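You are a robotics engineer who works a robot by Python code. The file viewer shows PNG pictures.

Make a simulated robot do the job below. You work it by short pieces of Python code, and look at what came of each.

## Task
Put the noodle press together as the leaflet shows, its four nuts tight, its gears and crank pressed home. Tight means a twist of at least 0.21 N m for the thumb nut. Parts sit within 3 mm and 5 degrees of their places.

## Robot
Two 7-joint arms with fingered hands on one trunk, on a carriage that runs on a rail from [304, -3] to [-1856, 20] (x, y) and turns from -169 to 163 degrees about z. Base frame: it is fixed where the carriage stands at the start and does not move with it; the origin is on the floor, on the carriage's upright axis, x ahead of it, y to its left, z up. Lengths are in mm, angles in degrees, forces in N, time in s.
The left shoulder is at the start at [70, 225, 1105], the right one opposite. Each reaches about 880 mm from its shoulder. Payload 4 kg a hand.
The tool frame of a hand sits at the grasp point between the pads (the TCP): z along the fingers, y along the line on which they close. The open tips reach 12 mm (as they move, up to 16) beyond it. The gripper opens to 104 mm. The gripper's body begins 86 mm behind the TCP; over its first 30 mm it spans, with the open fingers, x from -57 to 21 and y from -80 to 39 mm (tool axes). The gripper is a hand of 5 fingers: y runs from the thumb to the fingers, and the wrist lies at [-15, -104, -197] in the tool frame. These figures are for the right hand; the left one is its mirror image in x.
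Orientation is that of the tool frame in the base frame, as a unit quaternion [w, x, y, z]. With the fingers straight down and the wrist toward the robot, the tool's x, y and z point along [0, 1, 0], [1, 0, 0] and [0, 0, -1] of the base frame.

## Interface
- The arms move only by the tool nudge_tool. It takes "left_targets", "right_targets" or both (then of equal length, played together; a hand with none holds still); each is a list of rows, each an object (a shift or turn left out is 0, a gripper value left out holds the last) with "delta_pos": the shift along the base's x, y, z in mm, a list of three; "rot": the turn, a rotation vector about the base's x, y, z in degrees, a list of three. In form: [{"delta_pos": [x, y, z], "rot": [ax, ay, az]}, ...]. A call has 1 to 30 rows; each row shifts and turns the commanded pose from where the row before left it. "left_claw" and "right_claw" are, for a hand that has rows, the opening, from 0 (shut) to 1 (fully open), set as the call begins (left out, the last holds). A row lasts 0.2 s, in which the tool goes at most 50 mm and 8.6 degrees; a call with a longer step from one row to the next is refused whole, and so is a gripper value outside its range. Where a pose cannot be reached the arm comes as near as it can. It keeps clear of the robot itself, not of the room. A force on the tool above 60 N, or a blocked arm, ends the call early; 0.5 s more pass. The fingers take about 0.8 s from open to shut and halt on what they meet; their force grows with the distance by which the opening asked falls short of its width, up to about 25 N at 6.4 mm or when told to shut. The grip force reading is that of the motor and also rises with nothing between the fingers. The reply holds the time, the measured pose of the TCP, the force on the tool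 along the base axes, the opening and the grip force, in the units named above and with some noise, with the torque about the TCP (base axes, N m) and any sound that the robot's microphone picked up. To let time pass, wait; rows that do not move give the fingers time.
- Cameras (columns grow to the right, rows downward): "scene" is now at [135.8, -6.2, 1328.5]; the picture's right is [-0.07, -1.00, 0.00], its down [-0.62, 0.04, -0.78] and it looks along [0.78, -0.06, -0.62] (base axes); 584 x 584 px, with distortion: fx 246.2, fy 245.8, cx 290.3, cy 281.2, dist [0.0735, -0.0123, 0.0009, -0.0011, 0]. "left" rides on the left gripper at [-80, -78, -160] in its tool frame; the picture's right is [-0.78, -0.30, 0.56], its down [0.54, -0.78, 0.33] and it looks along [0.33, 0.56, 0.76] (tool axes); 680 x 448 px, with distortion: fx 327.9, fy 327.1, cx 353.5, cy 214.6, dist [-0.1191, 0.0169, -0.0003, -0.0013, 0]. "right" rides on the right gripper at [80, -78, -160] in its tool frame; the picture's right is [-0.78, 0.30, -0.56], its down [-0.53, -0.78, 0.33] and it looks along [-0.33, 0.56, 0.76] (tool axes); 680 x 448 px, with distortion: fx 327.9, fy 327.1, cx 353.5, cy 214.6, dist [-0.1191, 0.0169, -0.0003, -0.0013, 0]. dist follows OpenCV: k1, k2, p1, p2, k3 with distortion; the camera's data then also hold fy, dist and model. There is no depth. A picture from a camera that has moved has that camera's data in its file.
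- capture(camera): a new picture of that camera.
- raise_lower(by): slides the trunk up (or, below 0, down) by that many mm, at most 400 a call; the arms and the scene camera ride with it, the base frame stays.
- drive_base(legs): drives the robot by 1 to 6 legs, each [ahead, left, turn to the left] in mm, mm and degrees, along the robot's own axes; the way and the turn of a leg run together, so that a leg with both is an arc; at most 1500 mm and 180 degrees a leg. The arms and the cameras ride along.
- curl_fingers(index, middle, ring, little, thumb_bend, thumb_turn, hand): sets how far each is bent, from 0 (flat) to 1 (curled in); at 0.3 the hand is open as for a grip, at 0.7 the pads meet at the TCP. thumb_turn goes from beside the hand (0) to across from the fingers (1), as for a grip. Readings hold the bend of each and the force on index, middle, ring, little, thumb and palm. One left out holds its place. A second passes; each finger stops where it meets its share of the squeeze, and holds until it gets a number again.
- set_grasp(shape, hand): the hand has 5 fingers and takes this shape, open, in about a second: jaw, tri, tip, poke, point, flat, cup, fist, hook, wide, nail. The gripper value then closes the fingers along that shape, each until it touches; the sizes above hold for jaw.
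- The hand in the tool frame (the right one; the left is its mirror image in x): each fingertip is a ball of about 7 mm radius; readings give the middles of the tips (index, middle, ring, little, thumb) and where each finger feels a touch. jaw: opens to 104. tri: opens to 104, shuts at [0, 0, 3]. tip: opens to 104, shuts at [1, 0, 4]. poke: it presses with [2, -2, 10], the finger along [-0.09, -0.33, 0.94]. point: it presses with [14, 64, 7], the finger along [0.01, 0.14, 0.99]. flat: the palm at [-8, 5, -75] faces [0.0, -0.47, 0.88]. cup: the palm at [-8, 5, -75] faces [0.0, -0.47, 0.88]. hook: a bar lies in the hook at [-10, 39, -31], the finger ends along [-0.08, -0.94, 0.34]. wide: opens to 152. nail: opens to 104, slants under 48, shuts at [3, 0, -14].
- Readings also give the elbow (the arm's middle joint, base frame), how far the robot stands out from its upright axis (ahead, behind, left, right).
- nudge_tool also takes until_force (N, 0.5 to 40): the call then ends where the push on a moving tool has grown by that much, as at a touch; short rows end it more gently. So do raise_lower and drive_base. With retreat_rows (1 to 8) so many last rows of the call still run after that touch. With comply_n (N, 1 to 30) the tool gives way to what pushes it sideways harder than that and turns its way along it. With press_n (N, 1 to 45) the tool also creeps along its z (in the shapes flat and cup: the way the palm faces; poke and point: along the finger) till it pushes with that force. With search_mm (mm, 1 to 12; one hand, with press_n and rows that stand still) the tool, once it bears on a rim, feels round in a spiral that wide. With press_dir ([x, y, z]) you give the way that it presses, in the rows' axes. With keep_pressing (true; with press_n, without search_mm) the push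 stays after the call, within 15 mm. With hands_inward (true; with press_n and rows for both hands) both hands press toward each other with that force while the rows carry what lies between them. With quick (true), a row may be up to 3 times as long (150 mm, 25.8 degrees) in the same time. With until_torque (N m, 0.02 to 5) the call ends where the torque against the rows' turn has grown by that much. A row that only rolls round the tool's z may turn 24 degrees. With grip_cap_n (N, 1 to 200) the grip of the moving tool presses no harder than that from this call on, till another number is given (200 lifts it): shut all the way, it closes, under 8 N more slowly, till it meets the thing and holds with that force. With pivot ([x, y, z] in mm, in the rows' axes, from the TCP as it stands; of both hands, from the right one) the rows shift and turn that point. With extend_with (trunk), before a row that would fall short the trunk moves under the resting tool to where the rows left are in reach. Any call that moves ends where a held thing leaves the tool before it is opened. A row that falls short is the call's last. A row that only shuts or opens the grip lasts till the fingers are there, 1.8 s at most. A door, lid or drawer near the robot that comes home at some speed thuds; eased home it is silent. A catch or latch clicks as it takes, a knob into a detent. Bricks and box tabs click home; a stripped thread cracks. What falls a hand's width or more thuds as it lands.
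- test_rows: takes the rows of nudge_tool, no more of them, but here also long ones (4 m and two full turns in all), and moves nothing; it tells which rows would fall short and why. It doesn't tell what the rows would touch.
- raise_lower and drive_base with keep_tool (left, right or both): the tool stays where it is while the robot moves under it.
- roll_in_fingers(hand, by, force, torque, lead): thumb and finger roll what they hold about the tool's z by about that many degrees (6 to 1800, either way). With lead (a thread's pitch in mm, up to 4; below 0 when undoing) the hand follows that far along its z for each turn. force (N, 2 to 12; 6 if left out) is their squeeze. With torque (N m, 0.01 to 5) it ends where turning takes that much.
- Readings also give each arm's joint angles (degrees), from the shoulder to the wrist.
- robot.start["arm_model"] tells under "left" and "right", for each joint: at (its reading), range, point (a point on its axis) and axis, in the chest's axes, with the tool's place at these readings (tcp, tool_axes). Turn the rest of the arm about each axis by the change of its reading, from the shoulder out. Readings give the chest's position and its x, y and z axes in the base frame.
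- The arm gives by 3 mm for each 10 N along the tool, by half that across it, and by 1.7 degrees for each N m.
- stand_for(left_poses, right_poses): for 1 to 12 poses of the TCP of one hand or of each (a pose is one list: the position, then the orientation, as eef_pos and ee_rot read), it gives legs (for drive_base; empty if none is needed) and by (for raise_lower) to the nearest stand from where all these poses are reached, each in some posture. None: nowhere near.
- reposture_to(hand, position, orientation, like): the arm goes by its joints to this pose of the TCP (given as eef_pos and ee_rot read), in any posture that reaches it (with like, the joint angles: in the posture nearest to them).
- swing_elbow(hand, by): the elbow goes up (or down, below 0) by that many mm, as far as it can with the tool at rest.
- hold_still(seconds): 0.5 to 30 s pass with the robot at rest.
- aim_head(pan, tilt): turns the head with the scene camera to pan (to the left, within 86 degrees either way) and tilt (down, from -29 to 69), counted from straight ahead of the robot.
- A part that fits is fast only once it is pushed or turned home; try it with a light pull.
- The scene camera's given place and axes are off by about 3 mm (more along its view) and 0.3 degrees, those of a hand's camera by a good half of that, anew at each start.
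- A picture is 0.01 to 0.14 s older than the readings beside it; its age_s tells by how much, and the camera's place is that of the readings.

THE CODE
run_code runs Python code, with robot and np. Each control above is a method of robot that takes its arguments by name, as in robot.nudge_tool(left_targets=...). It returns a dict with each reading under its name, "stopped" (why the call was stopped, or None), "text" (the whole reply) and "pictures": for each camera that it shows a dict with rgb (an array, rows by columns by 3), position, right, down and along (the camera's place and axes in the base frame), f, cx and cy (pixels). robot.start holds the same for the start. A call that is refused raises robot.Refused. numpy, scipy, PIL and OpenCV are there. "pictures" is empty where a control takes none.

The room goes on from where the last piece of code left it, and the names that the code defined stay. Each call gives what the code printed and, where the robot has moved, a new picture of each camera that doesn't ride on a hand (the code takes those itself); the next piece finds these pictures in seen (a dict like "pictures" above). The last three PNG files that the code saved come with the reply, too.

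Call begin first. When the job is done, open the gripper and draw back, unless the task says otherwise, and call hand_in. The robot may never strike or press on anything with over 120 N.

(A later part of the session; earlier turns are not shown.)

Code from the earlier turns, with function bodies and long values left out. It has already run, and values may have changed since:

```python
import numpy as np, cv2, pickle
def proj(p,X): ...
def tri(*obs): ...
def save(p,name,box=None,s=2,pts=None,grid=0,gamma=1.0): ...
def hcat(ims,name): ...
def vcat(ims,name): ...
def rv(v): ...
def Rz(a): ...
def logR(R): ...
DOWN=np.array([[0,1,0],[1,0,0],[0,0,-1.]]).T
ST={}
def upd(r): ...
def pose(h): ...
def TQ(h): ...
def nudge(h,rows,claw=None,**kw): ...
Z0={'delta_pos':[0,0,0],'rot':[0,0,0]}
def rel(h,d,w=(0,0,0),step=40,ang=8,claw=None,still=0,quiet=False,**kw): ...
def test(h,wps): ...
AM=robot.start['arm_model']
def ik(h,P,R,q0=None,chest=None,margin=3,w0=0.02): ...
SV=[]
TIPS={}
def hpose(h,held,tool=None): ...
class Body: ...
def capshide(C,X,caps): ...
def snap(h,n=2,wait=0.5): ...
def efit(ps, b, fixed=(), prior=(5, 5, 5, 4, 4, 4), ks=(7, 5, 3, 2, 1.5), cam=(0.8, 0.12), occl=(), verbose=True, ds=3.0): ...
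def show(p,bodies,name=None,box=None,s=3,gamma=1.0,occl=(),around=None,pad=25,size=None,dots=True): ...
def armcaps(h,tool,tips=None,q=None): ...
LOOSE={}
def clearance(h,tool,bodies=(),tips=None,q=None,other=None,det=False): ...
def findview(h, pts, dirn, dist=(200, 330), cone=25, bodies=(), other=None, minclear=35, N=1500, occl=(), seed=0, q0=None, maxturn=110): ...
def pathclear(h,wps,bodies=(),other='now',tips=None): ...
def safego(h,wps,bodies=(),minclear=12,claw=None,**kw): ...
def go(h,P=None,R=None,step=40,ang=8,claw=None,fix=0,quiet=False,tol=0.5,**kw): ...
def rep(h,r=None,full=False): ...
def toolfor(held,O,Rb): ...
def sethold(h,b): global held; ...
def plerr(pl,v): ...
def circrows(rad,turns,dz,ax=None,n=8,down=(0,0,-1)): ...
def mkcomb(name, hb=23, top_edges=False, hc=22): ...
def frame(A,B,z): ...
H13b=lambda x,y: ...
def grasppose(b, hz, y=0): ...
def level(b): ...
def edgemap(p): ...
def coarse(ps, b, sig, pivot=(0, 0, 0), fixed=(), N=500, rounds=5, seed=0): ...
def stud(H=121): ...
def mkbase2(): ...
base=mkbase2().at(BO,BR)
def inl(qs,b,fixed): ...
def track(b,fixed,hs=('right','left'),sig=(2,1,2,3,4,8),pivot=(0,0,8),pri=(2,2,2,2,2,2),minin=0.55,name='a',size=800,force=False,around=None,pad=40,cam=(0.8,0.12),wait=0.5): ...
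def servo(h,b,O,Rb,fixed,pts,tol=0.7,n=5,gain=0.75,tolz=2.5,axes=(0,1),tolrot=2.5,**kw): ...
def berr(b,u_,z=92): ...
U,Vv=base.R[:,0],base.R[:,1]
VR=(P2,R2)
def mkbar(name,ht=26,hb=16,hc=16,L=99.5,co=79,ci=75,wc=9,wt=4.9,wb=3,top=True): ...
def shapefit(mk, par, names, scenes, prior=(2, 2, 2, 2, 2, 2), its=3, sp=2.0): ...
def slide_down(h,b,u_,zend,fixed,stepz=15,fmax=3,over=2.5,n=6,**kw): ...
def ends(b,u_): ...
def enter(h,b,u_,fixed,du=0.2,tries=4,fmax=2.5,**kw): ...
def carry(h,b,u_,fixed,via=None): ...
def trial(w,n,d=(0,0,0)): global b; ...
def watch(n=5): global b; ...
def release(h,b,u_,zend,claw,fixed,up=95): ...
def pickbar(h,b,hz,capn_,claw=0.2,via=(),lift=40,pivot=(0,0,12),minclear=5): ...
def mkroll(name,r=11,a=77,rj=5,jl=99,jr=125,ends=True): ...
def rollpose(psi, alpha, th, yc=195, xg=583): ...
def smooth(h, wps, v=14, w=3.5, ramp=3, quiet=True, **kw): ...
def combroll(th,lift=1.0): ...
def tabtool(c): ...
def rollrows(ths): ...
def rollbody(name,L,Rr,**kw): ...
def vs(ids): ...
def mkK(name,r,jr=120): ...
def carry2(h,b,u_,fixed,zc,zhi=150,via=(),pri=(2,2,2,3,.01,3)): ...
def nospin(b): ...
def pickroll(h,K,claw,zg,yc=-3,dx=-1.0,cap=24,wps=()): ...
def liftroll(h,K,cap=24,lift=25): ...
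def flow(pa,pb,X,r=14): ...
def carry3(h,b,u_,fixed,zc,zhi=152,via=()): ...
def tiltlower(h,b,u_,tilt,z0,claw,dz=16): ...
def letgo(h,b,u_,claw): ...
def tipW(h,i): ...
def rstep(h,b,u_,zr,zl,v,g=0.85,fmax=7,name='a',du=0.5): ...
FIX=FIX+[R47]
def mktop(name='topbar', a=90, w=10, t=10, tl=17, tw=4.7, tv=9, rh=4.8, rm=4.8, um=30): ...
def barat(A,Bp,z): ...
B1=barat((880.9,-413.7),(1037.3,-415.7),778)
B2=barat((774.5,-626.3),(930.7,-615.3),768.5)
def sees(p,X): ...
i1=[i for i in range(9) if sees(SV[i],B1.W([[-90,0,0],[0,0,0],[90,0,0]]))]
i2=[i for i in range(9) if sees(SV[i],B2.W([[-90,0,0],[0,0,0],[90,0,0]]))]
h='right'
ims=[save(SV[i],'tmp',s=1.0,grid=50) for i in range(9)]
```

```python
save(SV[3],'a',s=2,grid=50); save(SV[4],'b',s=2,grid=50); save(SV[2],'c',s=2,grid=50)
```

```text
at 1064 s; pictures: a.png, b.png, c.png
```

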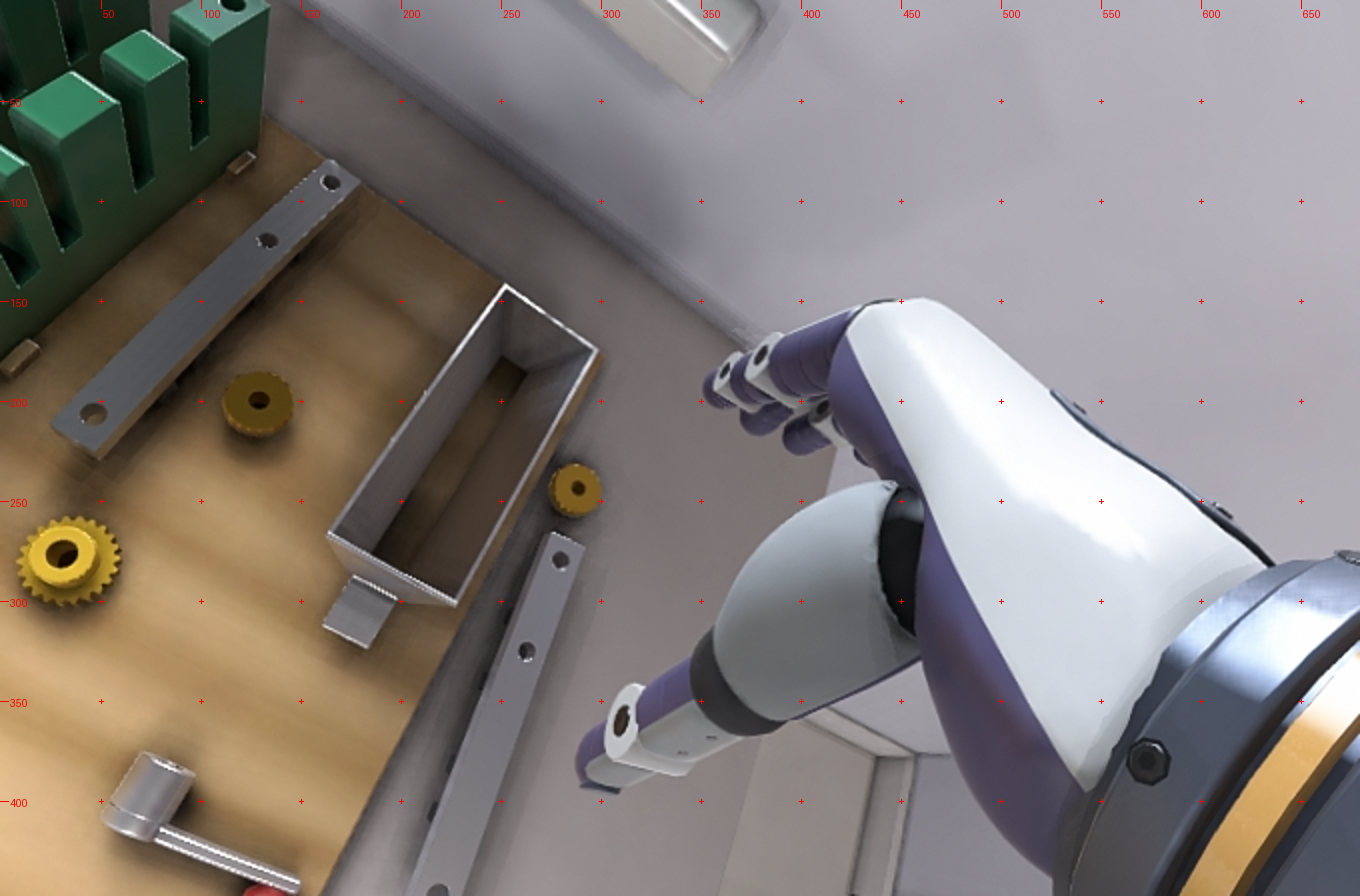

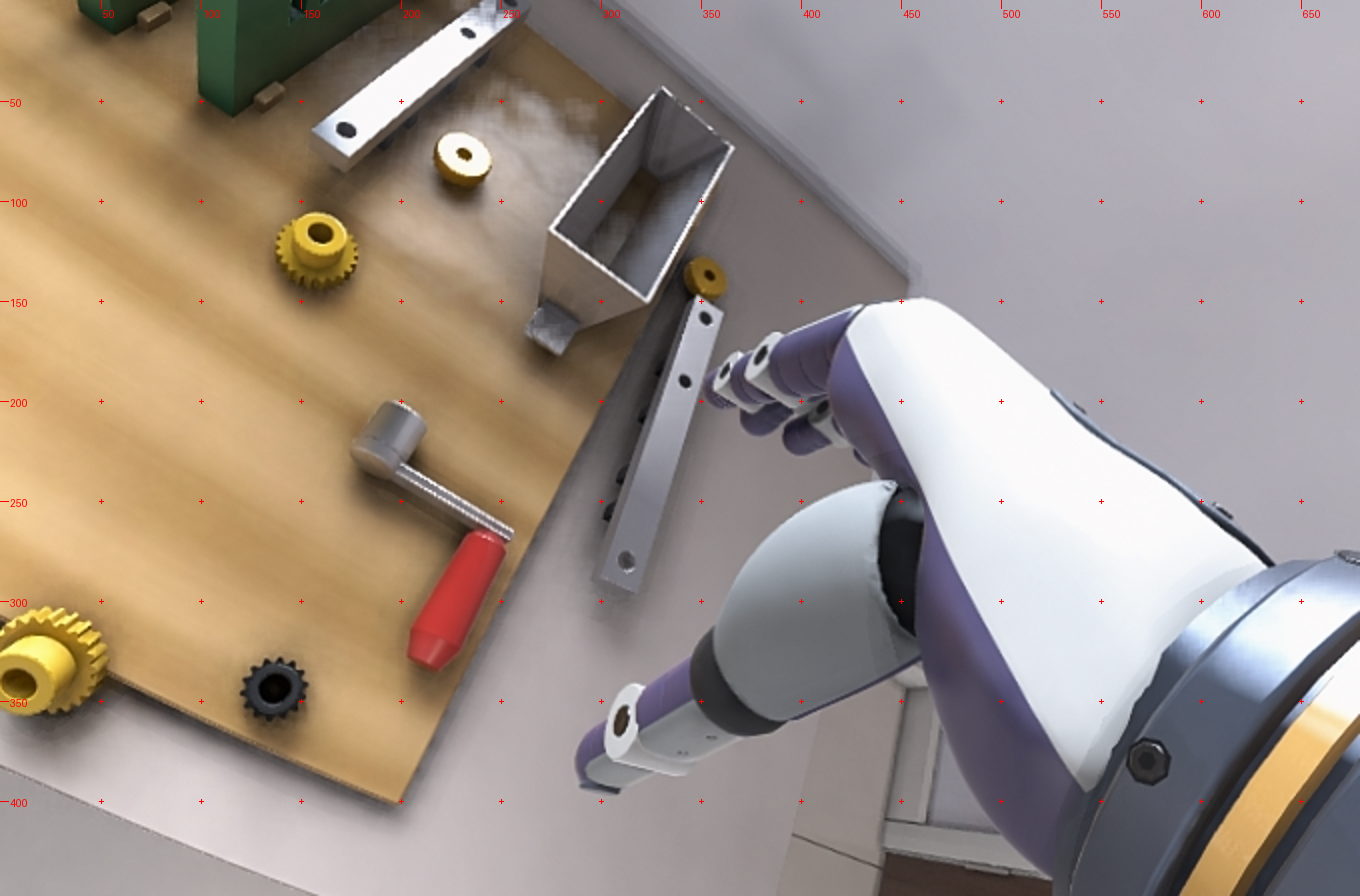

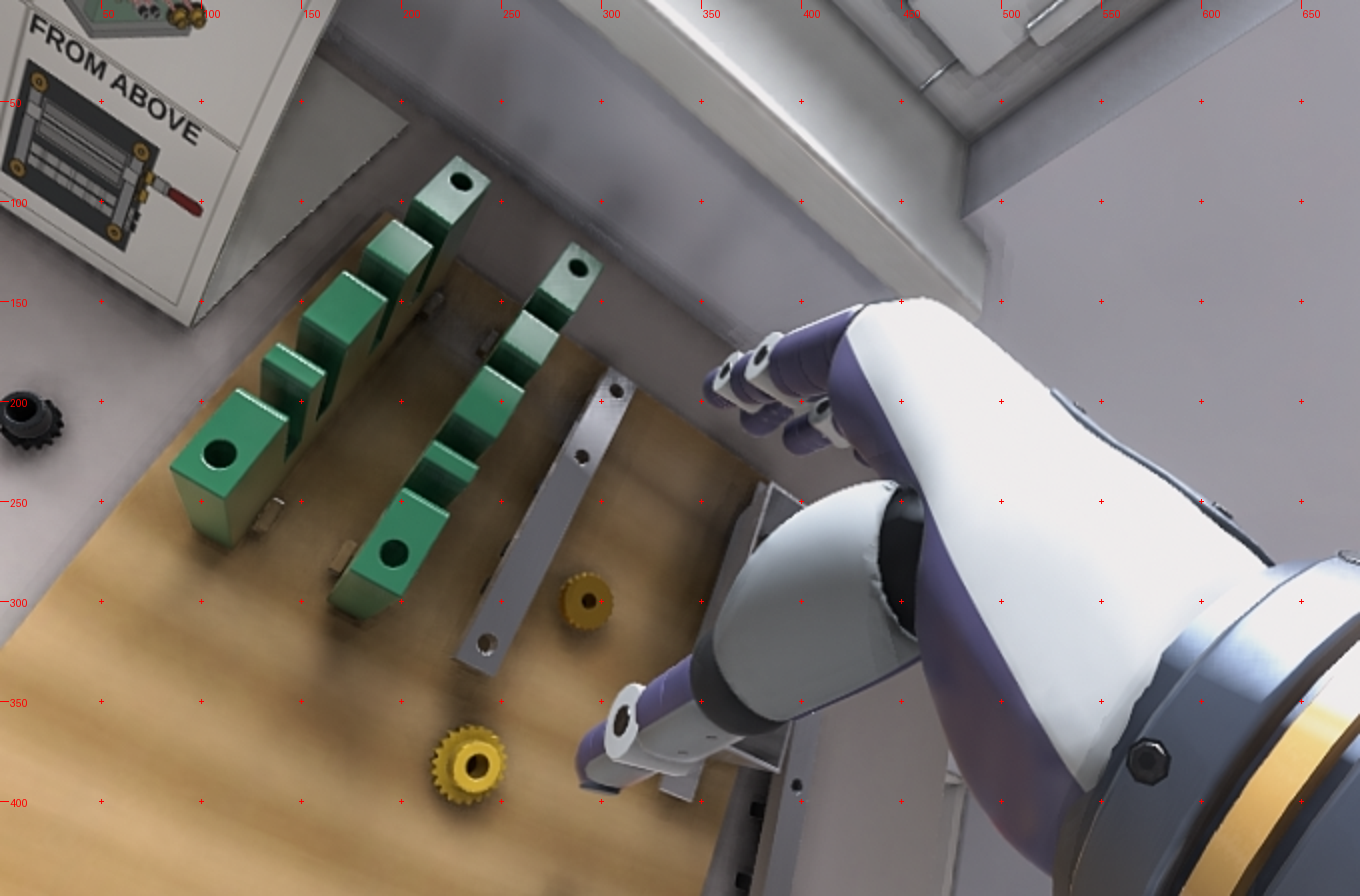

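```python
a3=[(253,143),(299,175),(228,302),(164,267),(176,288),(198,300),(183,324),(161,312)]; a4=[(331.5,44),(366,74),(323.5,150),(275,115),(271,151),(289,163),(280,177),(262,165)]
HP=[]
for x,y in zip(a3,a4):
    X,e=tri((SV[3],x),(SV[4],y)); HP.append(X); print(X,e)
for nm,x,y in (('n4',(289,244),(354,137.5)),('n3',(129.5,200),(232,77)),('G1',(30,277),(160,116))): print(nm,tri((SV[3],x),(SV[4],y)))
```

```text
[1025.71 -518.99  805.79] [0.76 0.64]
[1027.05 -574.63  803.98] [0.29 0.24]
[ 878.8  -572.02  806.85] [0.79 0.66]
[ 879.84 -516.19  805.1 ] [0.06 0.05]
[ 878.46 -533.22  758.04] [0.16 0.14]
[ 877.73 -555.35  759.69] [0.16 0.14]
[ 852.95 -553.99  764.92] [0.08 0.07]
[ 853.95 -533.01  763.28] [0.05 0.05]
n4 (array([ 976.98, -611.07,  753.18]), array([0.34, 0.29]))
n3 (array([ 925.33, -456.72,  763.73]), array([0.09, 0.07]))
G1 (array([ 831.16, -436.74,  771.51]), array([0.02, 0.02]))
at 1064 s; pictures: none, as the robot has not moved
```

```python
LOOSE['hopper']=Body('hopper').box([877,-575,744],[1029,-515,807],False).box([851,-556,744],[1054,-532,766],False)
LOOSE['rightparts']=Body('rightparts').box([625,-590,744],[850,-420,778],False).box([660,-365,744],[705,-328,765],False).box([860,-235,744],[895,-180,761],False).box([758,-235,744],[792,-200,756],False).box([908,-473,744],[942,-440,765],False).box([960,-628,744],[994,-594,755],False)
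C,A=np.array(ST['chest position']),np.array(ST['chest axes']).T; print(C)
print(TIPS.keys())
for dz in (-100,-150,-200):
    for nm,P_,R_ in (('B1',B1.W([0,0,-2]),B1.R),('B1+',B1.W([0,0,70]),B1.R),('B2',B2.W([0,0,-2]),B2.R),('B2+',B2.W([0,0,70]),B2.R),('R',base.W([0,-90,100]),base.R),('R+',base.W([0,-90,160]),base.R),('L',base.W([0,90,100]),base.R),('L+',base.W([0,90,160]),base.R)):
        qq,e=ik(h,P_,R_@Rz(90)@DOWN,[74,46,-73,40,109,-90,-110] if nm[0]=='B' else [74,56,-80,121,92,-56,-19],chest=(C+[0,0,dz],A)); print(dz,nm,round(e,1),np.round(qq))
```

```text
[ 298.    -3.8 1105.9]
dict_keys([('jaw', 1), ('jaw', 0.6), ('jaw', 0.45), ('jaw', 0.35), ('jaw', 0.25), ('jaw', 0.15), ('jaw', 0.05), ('jaw', 0), ('tri', 1), ('tri', 0.6), ('tri', 0.45), ('tri', 0.35), ('tri', 0.25), ('tri', 0.15), ('tri', 0.05), ('tri', 0), ('tip', 1), ('tip', 0.6), ('tip', 0.45), ('tip', 0.35), ('tip', 0.25), ('tip', 0.15), ('tip', 0.05), ('tip', 0), ('nail', 1), ('nail', 0.6), ('nail', 0.45), ('nail', 0.35), ('nail', 0.25), ('nail', 0.15), ('nail', 0.05), ('nail', 0)])
-100 B1 7.3 [  86.   28.  -71.    7.  107. -100. -109.]
-100 B1+ 7.7 [  93.   28.  -73.    7.  108. -105. -105.]
-100 B2 31.0 [  85.   47.  -70.    7.  100. -106. -131.]
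-100 B2+ 31.2 [  93.   47.  -69.    7.   95. -112. -128.]
-100 R 0.0 [ 84.  56. -74. 121. 103. -66. -15.]
-100 R+ 0.0 [ 91.  54. -70. 119. 109. -72. -13.]
-100 L 0.0 [ 88.  25. -79. 106.  90. -63.   1.]
-100 L+ 0.0 [ 95.  24. -77. 103.  97. -67.   1.]
-150 B1 7.0 [  91.   28.  -72.    7.  107. -103. -106.]
-150 B1+ 10.8 [  97.   28.  -70.    7.  104. -108. -102.]
-150 B2 30.6 [  90.   47.  -67.    7.   95. -110. -129.]
-150 B2+ 34.2 [ 103.   47. -121.    7.  141. -112. -127.]
-150 R 0.0 [ 90.  54. -71. 119. 108. -71. -14.]
-150 R+ 0.0 [ 96.  52. -67. 115. 114. -77. -12.]
-150 L 0.0 [ 94.  24. -77. 104.  96. -66.   1.]
-150 L+ 0.0 [100.  22. -74.  99. 102. -70.   1.]
-200 B1 9.1 [  95.   28.  -71.    7.  105. -106. -104.]
-200 B1+ 16.3 [ 102.   28.  -69.    7.  102. -110. -100.]
-200 B2 32.6 [  98.   47.  -94.    7.  117. -112. -127.]
-200 B2+ 39.9 [ 112.   46. -144.   10.  158. -112. -126.]
-200 R 0.0 [ 95.  52. -68. 116. 113. -76. -12.]
-200 R+ 0.0 [101.  49. -65. 110. 118. -81. -11.]
-200 L 0.0 [ 99.  23. -75. 100. 101. -70.   1.]
-200 L+ 0.0 [105.  21. -72.  95. 107. -74.  -0.]
at 1064 s; pictures: none, as the robot has not moved
```

```python
hl='left'; P,R=pose(hl)
safego(hl,[(P+[-20,60,70],R),([740,300,950],DOWN)],FIX)
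h='right'
safego(h,[([820,-260,960],VR[1]),([850,-380,930],Rz(-30)@DOWN)],FIX)
r=upd(robot.set_grasp(shape='tri',hand='right'))
Pg,Rg=B1.W([0,0,-3]),B1.R@Rz(-90)@DOWN
safego(h,[(Pg+[-20,0,90],Rg),(Pg+[0,0,40],Rg)],FIX+[B1],claw=0.34,minclear=5)
b=track(B1,[],hs=(h,),pri=(2,2,0.7,.3,.3,1),size=1000,pivot=(0,0,0)); print(b.O,logR(b.R),'%.2f'%b.score,b.L(pose(h)[0])); rep(h,full=True)
```

```text
path {'base': 57.9, 'plate': 49.0, 'scraper': 50.4, 'roller2': 47.9} ikerr 0.0 q [ 74.  83. -64. 136.  66. -76.  55.]
path {} ikerr 0.0 q [ 95.  69. -92. 112.  57. -81.  75.]
path {'hopper': 24.9, 'room': 58.0, 'rightparts': 38.1, 'topbar': 49.8} ikerr 0.0 q [ 81.  36. -92.  60.  54. -96. 115.]
[ 959.44 -415.56  778.05] [ 0.05 -0.01 -0.56] 0.83 [-0.44  1.38 36.35]
r P[959.0, -414.2, 814.4] F[-0.7, -0.2, -0.5] T[0.0, -0.06, -0.02] gap 33.5 ff[0.1, 0.0, 0.0, 0.1, 0.0]
   j[81.5, 36.2, -91.7, 59.6, 53.9, -96.5, 114.8] z[0.0, 0.002, -1.0] y[-0.012, -1.0, -0.002] elbow[650.4, -417.9, 1064.5]
   tips[[9.3, 23.9, 4.5], [-8.5, 24.7, 4.2], [-25.2, -7.3, -55.0], [-35.9, -8.4, -62.1], [0.4, -26.2, 2.9]]
at 1075 s; pictures: scene, a.png
```

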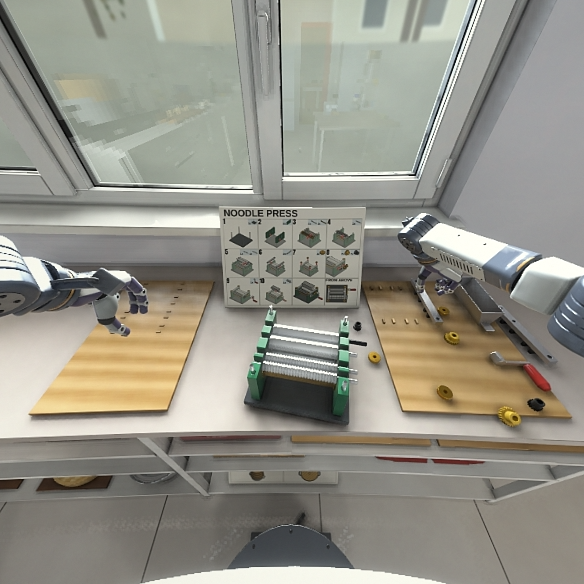

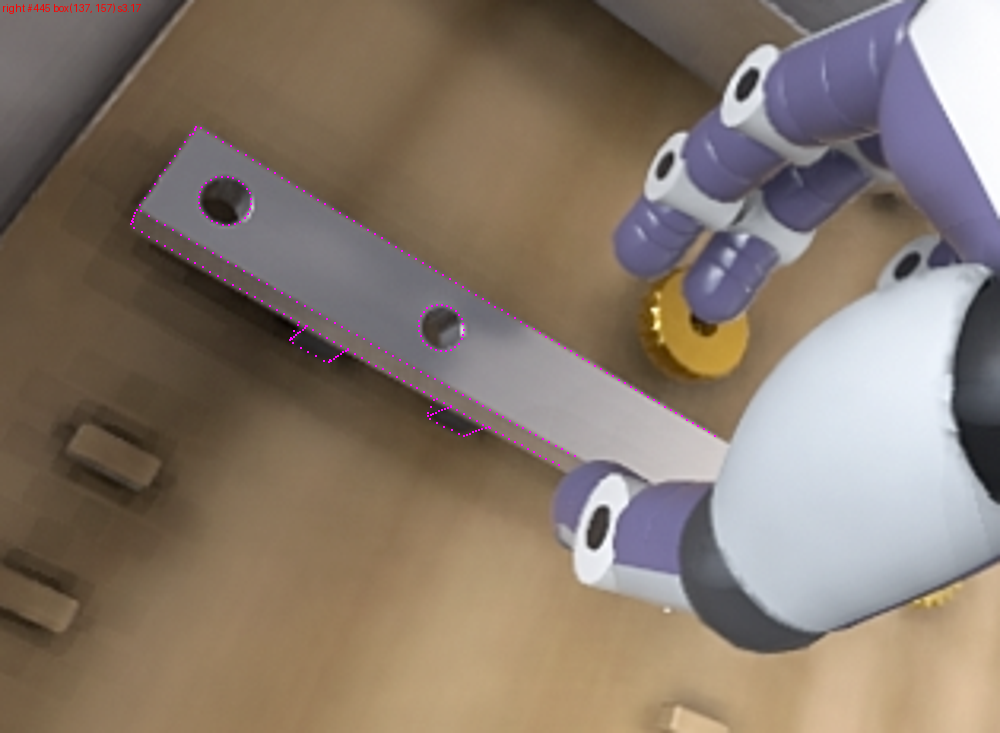

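```python
def pickflat(h,B,yaw,hz=-3,cap=24,lift=15,x=-1):
    B=level(B); Pg,Rg=B.W([x,0,hz]),B.R@Rz(yaw)@DOWN
    go(h,Pg+[0,0,22],Rg,step=6,quiet=True,until_force=4,fix=1,tol=1); go(h,Pg+[0,0,8],Rg,step=4,quiet=True,until_force=4)
    go(h,Pg,Rg,step=2.5,until_force=4,fix=1,tol=0.8); print(B.L(pose(h)[0]))
    r=nudge(h,[Z0]*4,claw=0,grip_cap_n=cap); rep(h,r); print(ST[h+'_touch'])
    hd=sethold(h,B); r=rel(h,[0,0,lift],step=4,still=3)
    b=track(B.at(*hpose(h,hd)),[],hs=(h,),pri=(2,2,2,3,3,3),size=900,pivot=(0,0,-5),sig=(1,1,2,3,3,3),minin=.7); print('TCP in part',b.L(pose(h)[0]),logR(b.R),'%.2f'%b.score); return b
b=pickflat(h,b,-90,lift=22)
```

```text
r P[959.0, -414.3, 775.0] F[-0.8, 0.1, -0.2] T[0.0, 0.0, -0.03] gap 33.5 ff[0.1, 0.1, 0.0, 0.0, 0.0]
[-0.45  1.25 -3.05]
r P[958.9, -414.3, 775.0] F[-0.9, 0.4, -0.1] T[-0.03, -0.02, -0.05] gap 12.0 ff[13.0, 11.3, 0.0, 0.0, 24.2]
[[8.5, 11.5, 4.4], [-9.5, 10.0, 3.8], None, None, [-0.2, -10.0, 2.7]]
r P[960.9, -413.8, 796.9] F[0.5, -0.6, -1.6] T[0.01, -0.01, 0.02] gap 12.1 ff[12.1, 11.7, 0.0, 0.0, 23.7]
coarse [-2.   1.1  1.4 -1.2  3.8 -1.5]
inliers 0.69, after search 0.65
TCP in part [ 1.95  0.57 -3.26] [ 1.54 -1.55  0.2 ] 0.69
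at 1084 s; pictures: scene, a.png
```

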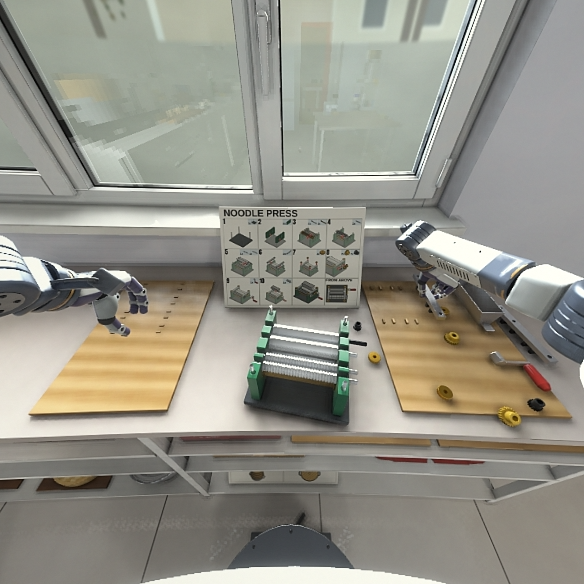

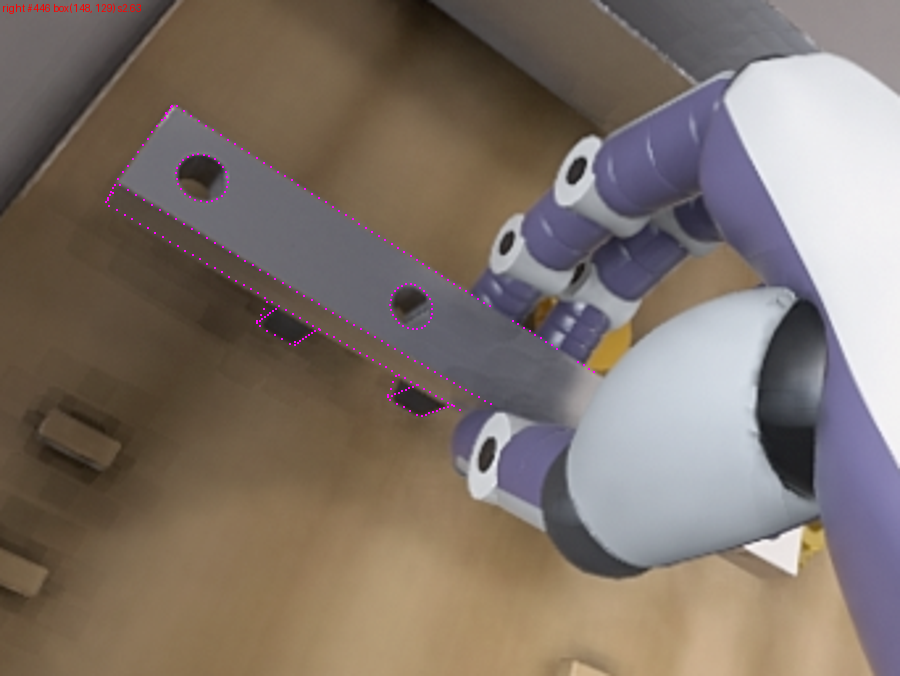

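```python
def stage(h,b,zs,via=()):
    hd=sethold(h,b); P,R=pose(h); Pt,Rt=toolfor(hd,np.array([775,-298,zs+14.]),base.R)
    wps=list(via)+[(Pt,Rt)]; t=test(h,wps); assert 'every row' in t,t
    r=smooth(h,wps,v=16,w=3)
    r=rel(h,[0,0,-20],step=2,until_force=3.5)
    b=b.at(*hpose(h,hd)); r=nudge(h,[Z0]*3,claw=0.36); r=rel(h,[0,0,70],step=10,quiet=True)
    b=level(b); b=b.at([b.O[0],b.O[1],zs],b.R)
    b=track(b,[],hs=(h,),pri=(2,2,0.7,.3,.3,1),size=800,pivot=(0,0,0),name='b'); print(b.O,logR(b.R),'%.2f'%b.score)
    P=b.O+[0,0,90]; wps=[(P,b.R@Rz(-30)@DOWN),(P,b.R@Rz(30)@DOWN),(P-[0,0,45],b.R@Rz(90)@DOWN)]
    safego(h,wps,FIX+[b],minclear=8); p1=b.qs[0]; p2=snap(h)
    b2,qs=efit([p1,p2],level(b),[],prior=(2,2,2,.3,.3,1),cam=(0.5,0.05)); print(b2.O,logR(b2.R)); show(qs[1],[b2],'a',size=800); rep(h,full=True)
    return b2
P,R=pose(h)
b=stage(h,b,778,via=[([945,-345,797],R)])
```

```text
r P[776.8, -298.1, 774.2] F[-0.4, -1.0, 0.2] T[0.01, -0.02, 0.0] gap 11.4 ff[11.6, 12.5, 0.1, 0.0, 24.0]
   STOP=stopped in row 10 (right hand) by asked force :: 
[ 776.01 -297.17  777.94] [  0.05  -0.05 -11.77] 0.90
path {'topbar': 34.9} ikerr 0.0 q [ 101.   69. -119.  102.  126.  -50.  -65.]
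efit d [ 0.49 -0.14 -0.31  0.01  0.08 -0.18] sd [0.41 0.41 0.75 0.27 0.24 0.14] inl 304/374 fixed 0/0 cam [[-0.2, -0.2, -0.0, 0.0, -0.0, 0.0], [-0.2, -0.2, -0.1, 0.0, -0.0, 0.0]]
[ 776.46 -297.4   777.62] [  0.01   0.08 -11.95]
r P[775.1, -296.1, 823.5] F[0.8, 0.4, -1.0] T[0.01, 0.01, 0.03] gap 38.3 ff[0.0, 0.0, 0.0, 0.1, 0.0]
   j[100.3, 69.8, -117.3, 102.3, 124.8, -50.3, -64.4] z[0.001, 0.006, -1.0] y[0.207, 0.978, 0.006] elbow[497.4, -543.4, 1118.9]
   tips[[9.1, 25.9, 4.6], [-7.5, 26.2, 4.1], [-25.2, -7.1, -55.2], [-37.0, -7.4, -62.1], [-0.7, -26.6, 3.0]]
at 1103 s; pictures: scene, b.png, a.png
```

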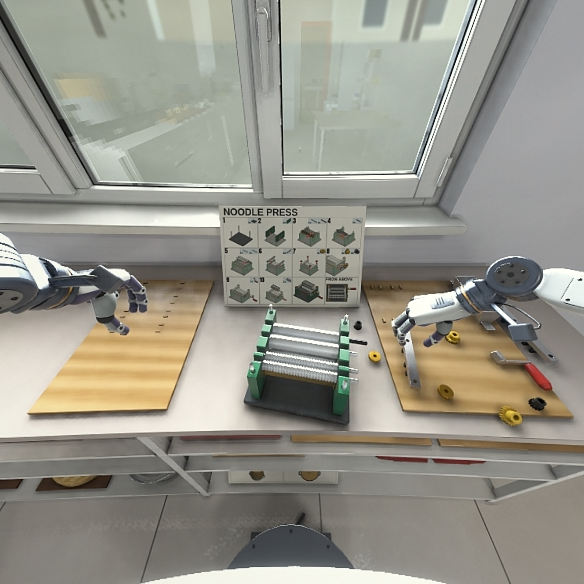

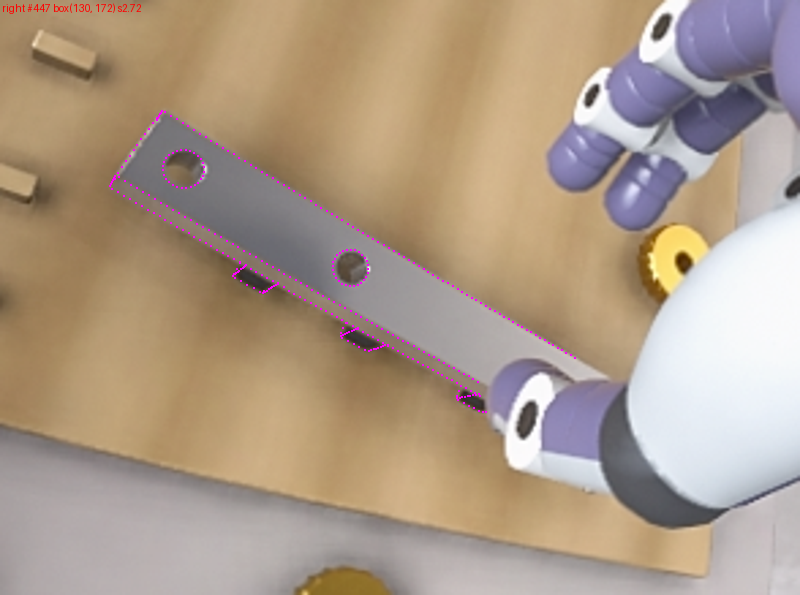

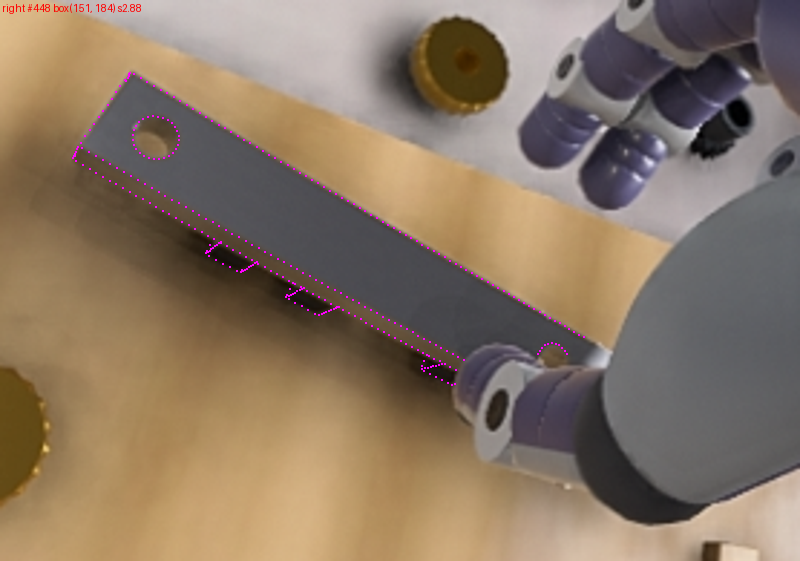

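```python
Bs=b
def placecaps(v,z):
    T=(base.W([0,v,z]),base.R@Rz(90)@DOWN); q,e=ik('right',*T,[78,25,-85,106,80,-56,0]); return armcaps('right',T,q=q)
othL=placecaps(90,135)+placecaps(90,100)
pts=base.W([[-90,90,100],[90,90,100],[-90,90,140],[90,90,140],[78,100,92],[-78,100,92]])
VL1=findview('left',pts,Vv*1+np.array([0,0,.85])+0.1*U,dist=(190,270),cone=18,bodies=FIX,other=othL,minclear=35,N=4000)
if VL1:
    safego('left',[(VL1[0]+[0,20,50],VL1[1]),VL1],FIX)
    p=snap('left'); _,(q,)=efit([p],None,FIX); show(q,FIX,'a',box=(0,0,680,448),s=2)
```

```text
view [773. 144. 811.] rot [-43.  31. -10.] cam [794. 208. 992.] q [ 53.  58. -65. 101. 105. -56.  32.] {'room': 41.6, 'plate': 55.8, 'scraper': 56.4, 'roller': 56.7, 'other': 52.8}
path {'room': 41.6, 'plate': 55.8, 'scraper': 56.4, 'roller': 56.7} ikerr 0.0 q [ 58.  59. -73. 101. 108. -53.  31.]
efit d  sd  inl 0/0 fixed 591/976 cam [[1.9, 0.7, -0.6, -0.1, -0.0, -0.0]]
at 1106 s; pictures: scene, a.png
```

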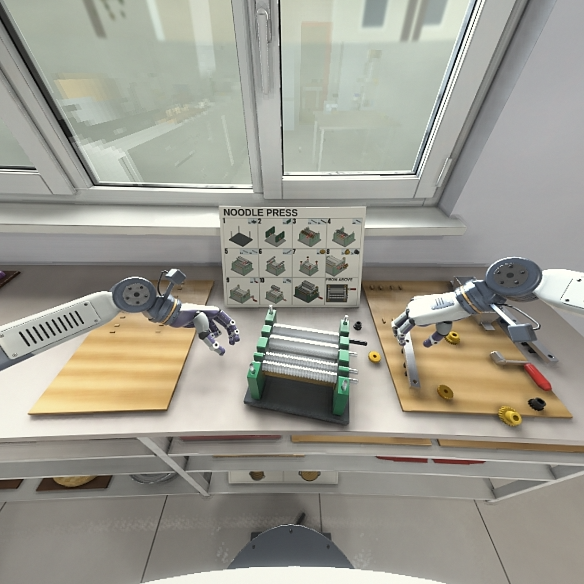

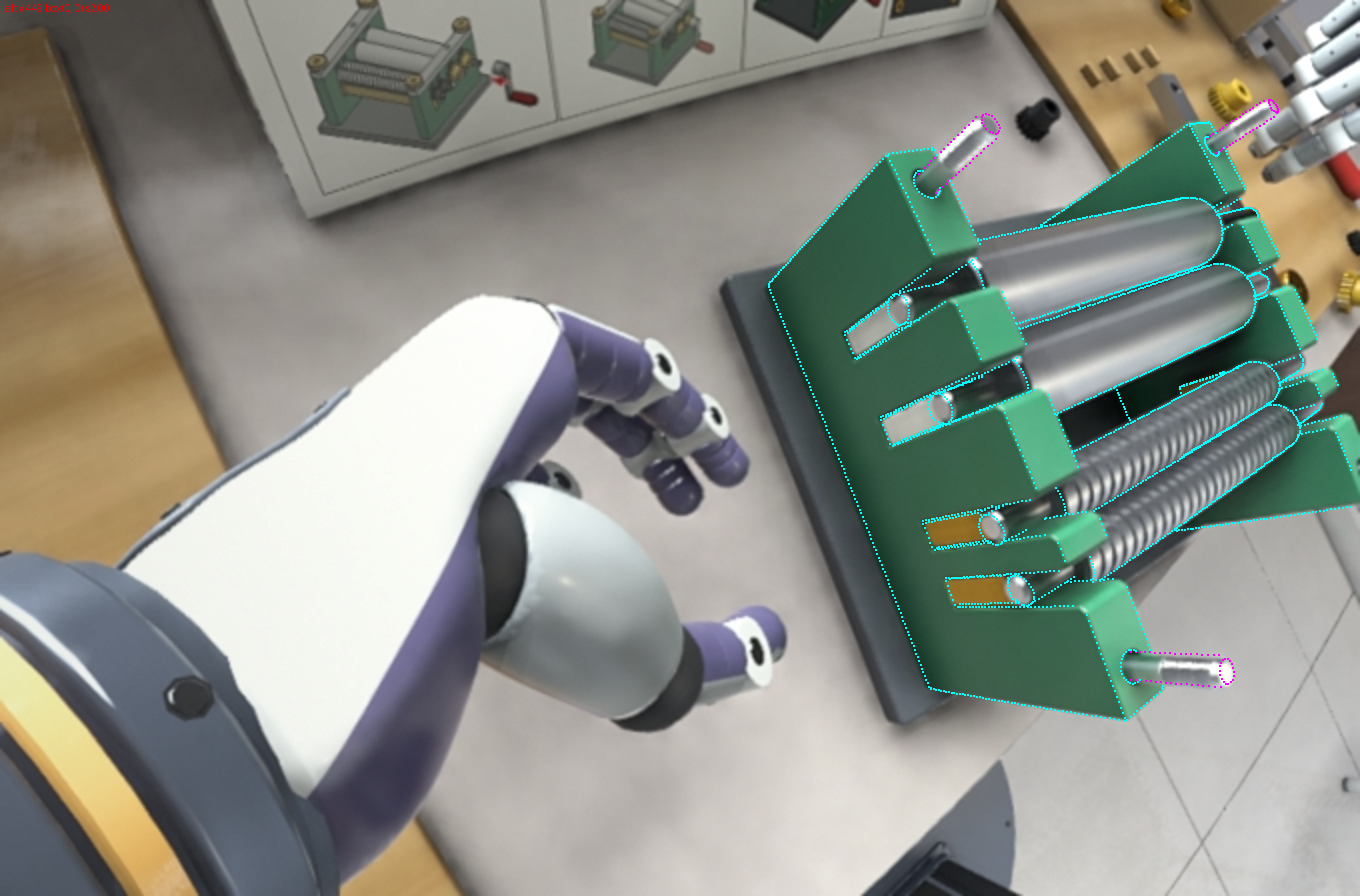

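```python
b=pickflat(h,Bs,90,lift=22,hz=-2.5)
HB=[[-78,0,-10],[78,0,-10]]
def terr(b,v,z=121): e=base.L(b.W(HB))-[[-78,v,z],[78,v,z]]; print('holes',np.round(e,1).tolist(),'rot',np.round(logR(base.R.T@b.R),1),'inl %.2f'%getattr(b,'score',0),'TCP',np.round(b.L(pose(h)[0]),1)); return e
kwb=dict(pri=(1.5,1.5,1.5,2,2,1.5),pivot=(0,0,-5),sig=(1.5,1.5,1.5,2,2,1.5),minin=0.6)
def carrybar(b,v):
    hd=sethold(h,b); P,R=pose(h); Pt,Rt=toolfor(hd,base.W([0,v,140]),base.R)
    wps=[(toolfor(hd,base.W([40,-235,160]),base.R)),(Pt+[0,0,20],Rt),(Pt,Rt)]
    c,e=pathclear(h,wps,FIX); assert c>5
    r=smooth(h,wps,v=18,w=3); rep(h,r)
    b=track(b.at(*hpose(h,hd)),FIX,**kwb); terr(b,v); return b
b=carrybar(b,89.8)
```

```text
r P[774.7, -297.0, 775.7] F[-0.5, 0.2, -0.5] T[0.0, -0.01, 0.03] gap 38.3 ff[0.0, 0.0, 0.0, 0.1, 0.1]
[-1.81  0.03 -1.92]
r P[775.0, -297.0, 775.6] F[0.0, 0.6, -0.4] T[0.01, -0.01, -0.01] gap 12.3 ff[9.9, 12.7, 0.1, 0.0, 22.5]
[[8.0, 8.3, 3.5], [-6.9, 7.1, 4.7], None, None, [-0.5, -12.7, 2.8]]
r P[775.0, -297.4, 797.6] F[-0.8, 0.7, -1.3] T[-0.01, 0.03, 0.01] gap 12.2 ff[10.1, 12.0, 0.0, 0.0, 22.0]
TCP in part [-1.04  0.85 -1.27] [ -0.47   2.49 -12.85] 0.76
path {'base': 47.4, 'plate': 33.5, 'roller': 41.9, 'cutter2': 51.8, 'roller2': 56.1} ikerr 0.0 q [ 108.   22. -113.  108.   98.  -32.    1.]
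r P[759.1, 58.8, 897.0] F[0.4, -0.3, -1.0] T[0.01, -0.01, 0.0] gap 12.5 ff[9.4, 14.1, 0.0, 0.1, 23.4]
coarse [ 3.5 -1.   0.1  1.2 -4.4 -1.3]
inliers 0.35, after search 0.68
holes [[3.1, 0.9, 5.3], [2.7, -2.6, 16.4]] rot [ 0.8 -4.1 -1.3] inl 0.68 TCP [-3.2  2.7 -3.1]
at 1124 s; pictures: scene, a.png
```

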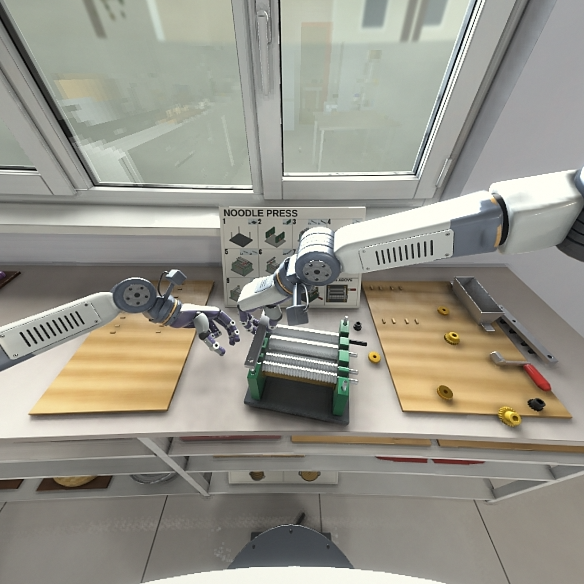

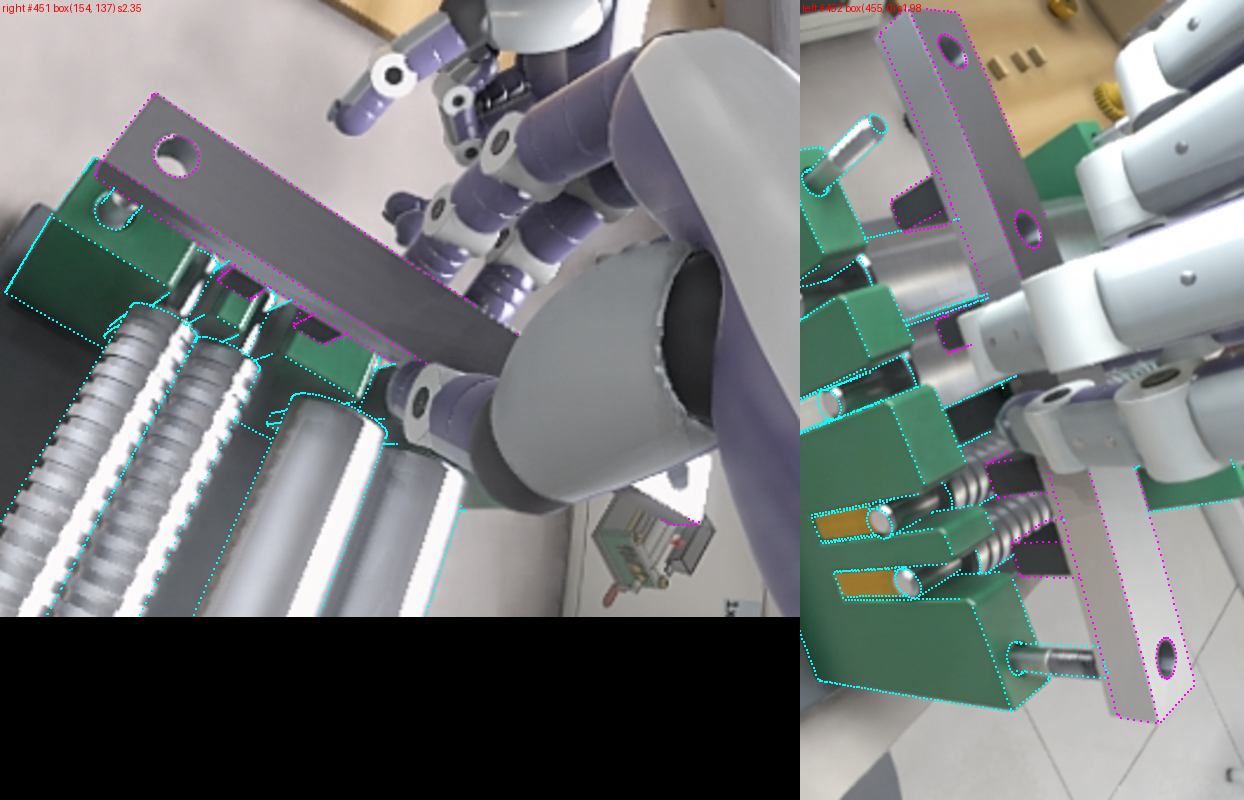

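```python
b=servo(h,b,base.W([0,89.8,134]),base.R,FIX,HB,tol=0.6,n=5,tolz=1.5,**kwb); e=terr(b,89.8)
if np.abs(e[:,:2]).max()<0.9:
    hd=sethold(h,b); r=rel(h,[0,0,-9],step=1.5,until_force=3)
    b=track(b.at(*hpose(h,hd)),FIX,**kwb); e=terr(b,89.8)
```

```text
cmd [-2.   1.2 -6.9] [-0.   3.7  1.2] err [[-0.4, -0.3, 0.4], [-0.4, -0.0, 2.1]] rot [ 0.1 -0.6  0.1] inl 0.65 F [ 0.2  0.  -0.8]
cmd [ 0.4  0.1 -0.9] [ 0.   0.5 -0.1] err [[0.1, -1.5, 0.8], [0.0, 0.8, -0.3]] rot [0.2 0.4 0.8] inl 0.63 F [-0.8  1.1 -1.8]
cmd [ 0.   0.3 -0.2] [-0.2 -0.3 -0.6] err [[0.3, -0.7, 0.5], [0.3, -0.5, 1.0]] rot [ 0.2 -0.2  0.1] inl 0.63 F [-0.1  0.2 -0.5]
coarse [ 0.2  0.8 -3.6 -1.5 -0.3  0.6]
inliers 0.45, after search 0.62
cmd [-0.2  0.5 -0.6] [-0.1  0.1 -0.1] err [[0.0, 0.2, 0.5], [0.0, 0.5, -0.4]] rot [-0.1  0.4  0.1] inl 0.62 F [ 1.   0.2 -1.1]
holes [[0.0, 0.2, 3.5], [0.0, 0.5, 2.6]] rot [-0.1  0.4  0.1] inl 0.62 TCP [-2.7  3.3 -2.3]
r P[755.8, 60.7, 880.3] F[0.5, 0.5, -0.6] T[0.04, 0.01, -0.02] gap 12.5 ff[11.0, 13.8, 0.0, 0.0, 24.7]
holes [[-0.7, -0.5, -5.2], [-0.8, 0.8, -7.5]] rot [0.  0.8 0.5] inl 0.62 TCP [-3.7  2.9 -3. ]
at 1132 s; pictures: scene, a.png
```

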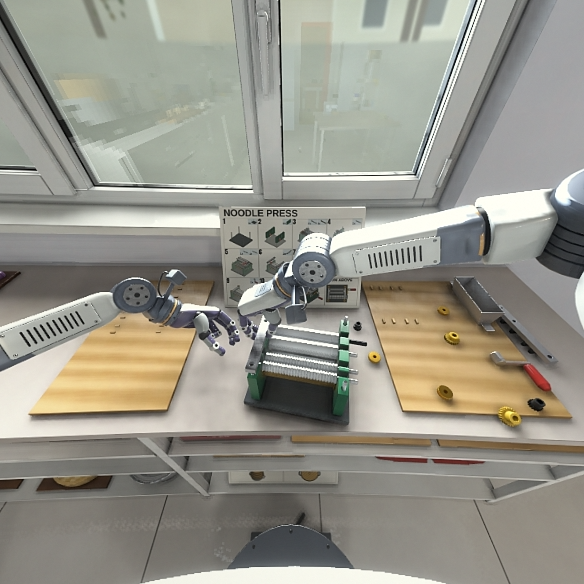

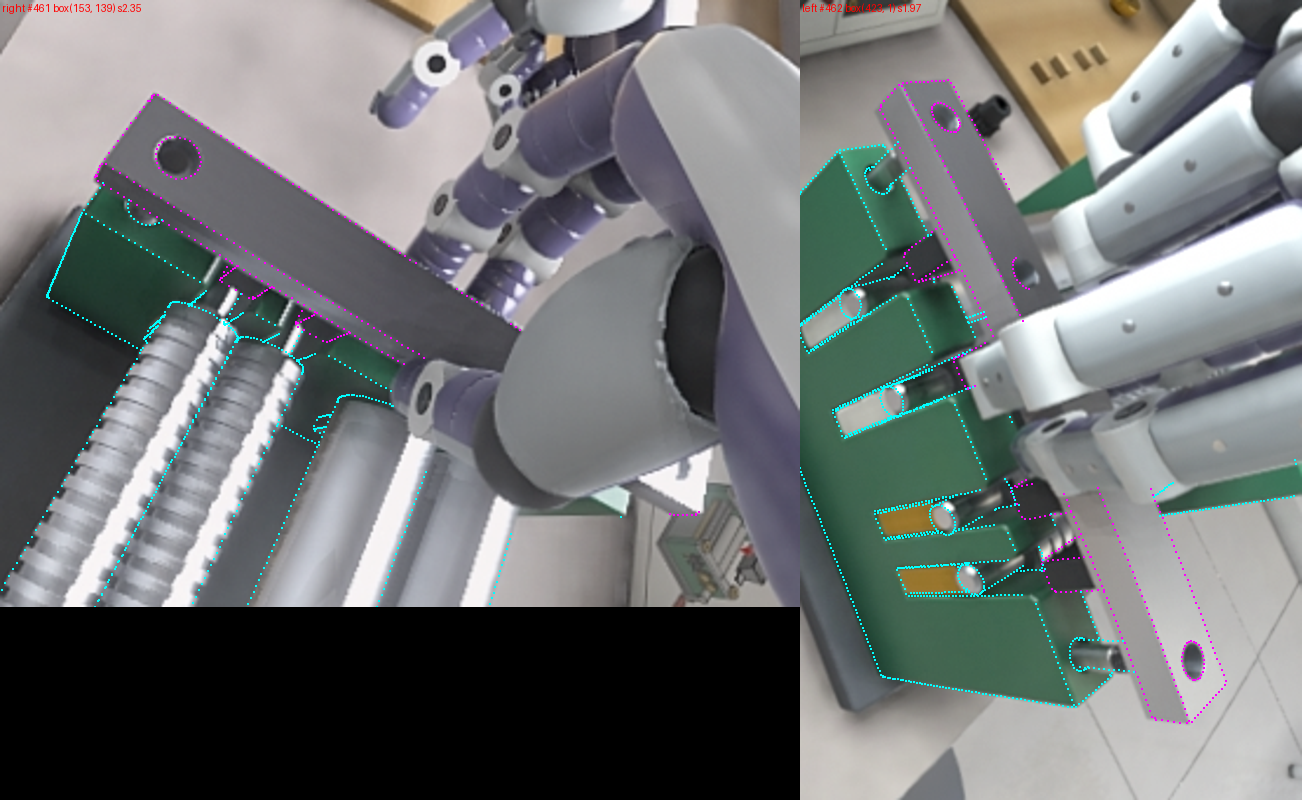

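```python
def barlower(b,v,zs=(104,89)):
    for zt in zs:
        hd=sethold(h,b); P0,R0=pose(h); P,R=toolfor(hd,base.W([0,v,zt+10]),base.R); d=P-P0; d[:2]*=.6
        r=rel(h,d,logR(R@R0.T)*.7,step=1.5,ang=.5,until_force=4)
        b=track(b.at(*hpose(h,hd)),FIX,**kwb); e=terr(b,v,92)
        if r['stopped']: break
    return b
b=barlower(b,89.8)
```

```text
r P[756.1, 60.6, 867.9] F[-1.1, 0.2, -1.3] T[0.03, 0.02, -0.04] gap 11.8 ff[11.3, 10.9, 0.0, 0.0, 22.3]
holes [[-0.0, -0.7, 14.6], [-0.2, 0.7, 7.3]] rot [-0.5  2.7  0.5] inl 0.60 TCP [-4.   3.  -3.8]
r P[756.7, 60.7, 859.6] F[1.7, -0.1, 1.3] T[0.0, 0.0, 0.05] gap 11.4 ff[11.3, 14.7, 0.1, 0.0, 23.2]
   STOP=stopped in row 10 (right hand) by asked force :: 
holes [[-1.3, 0.3, 2.8], [-1.3, -0.7, 2.8]] rot [ 0.7 -0.  -0.4] inl 0.67 TCP [-2.   3.2 -3.8]
at 1137 s; pictures: scene, a.png
```

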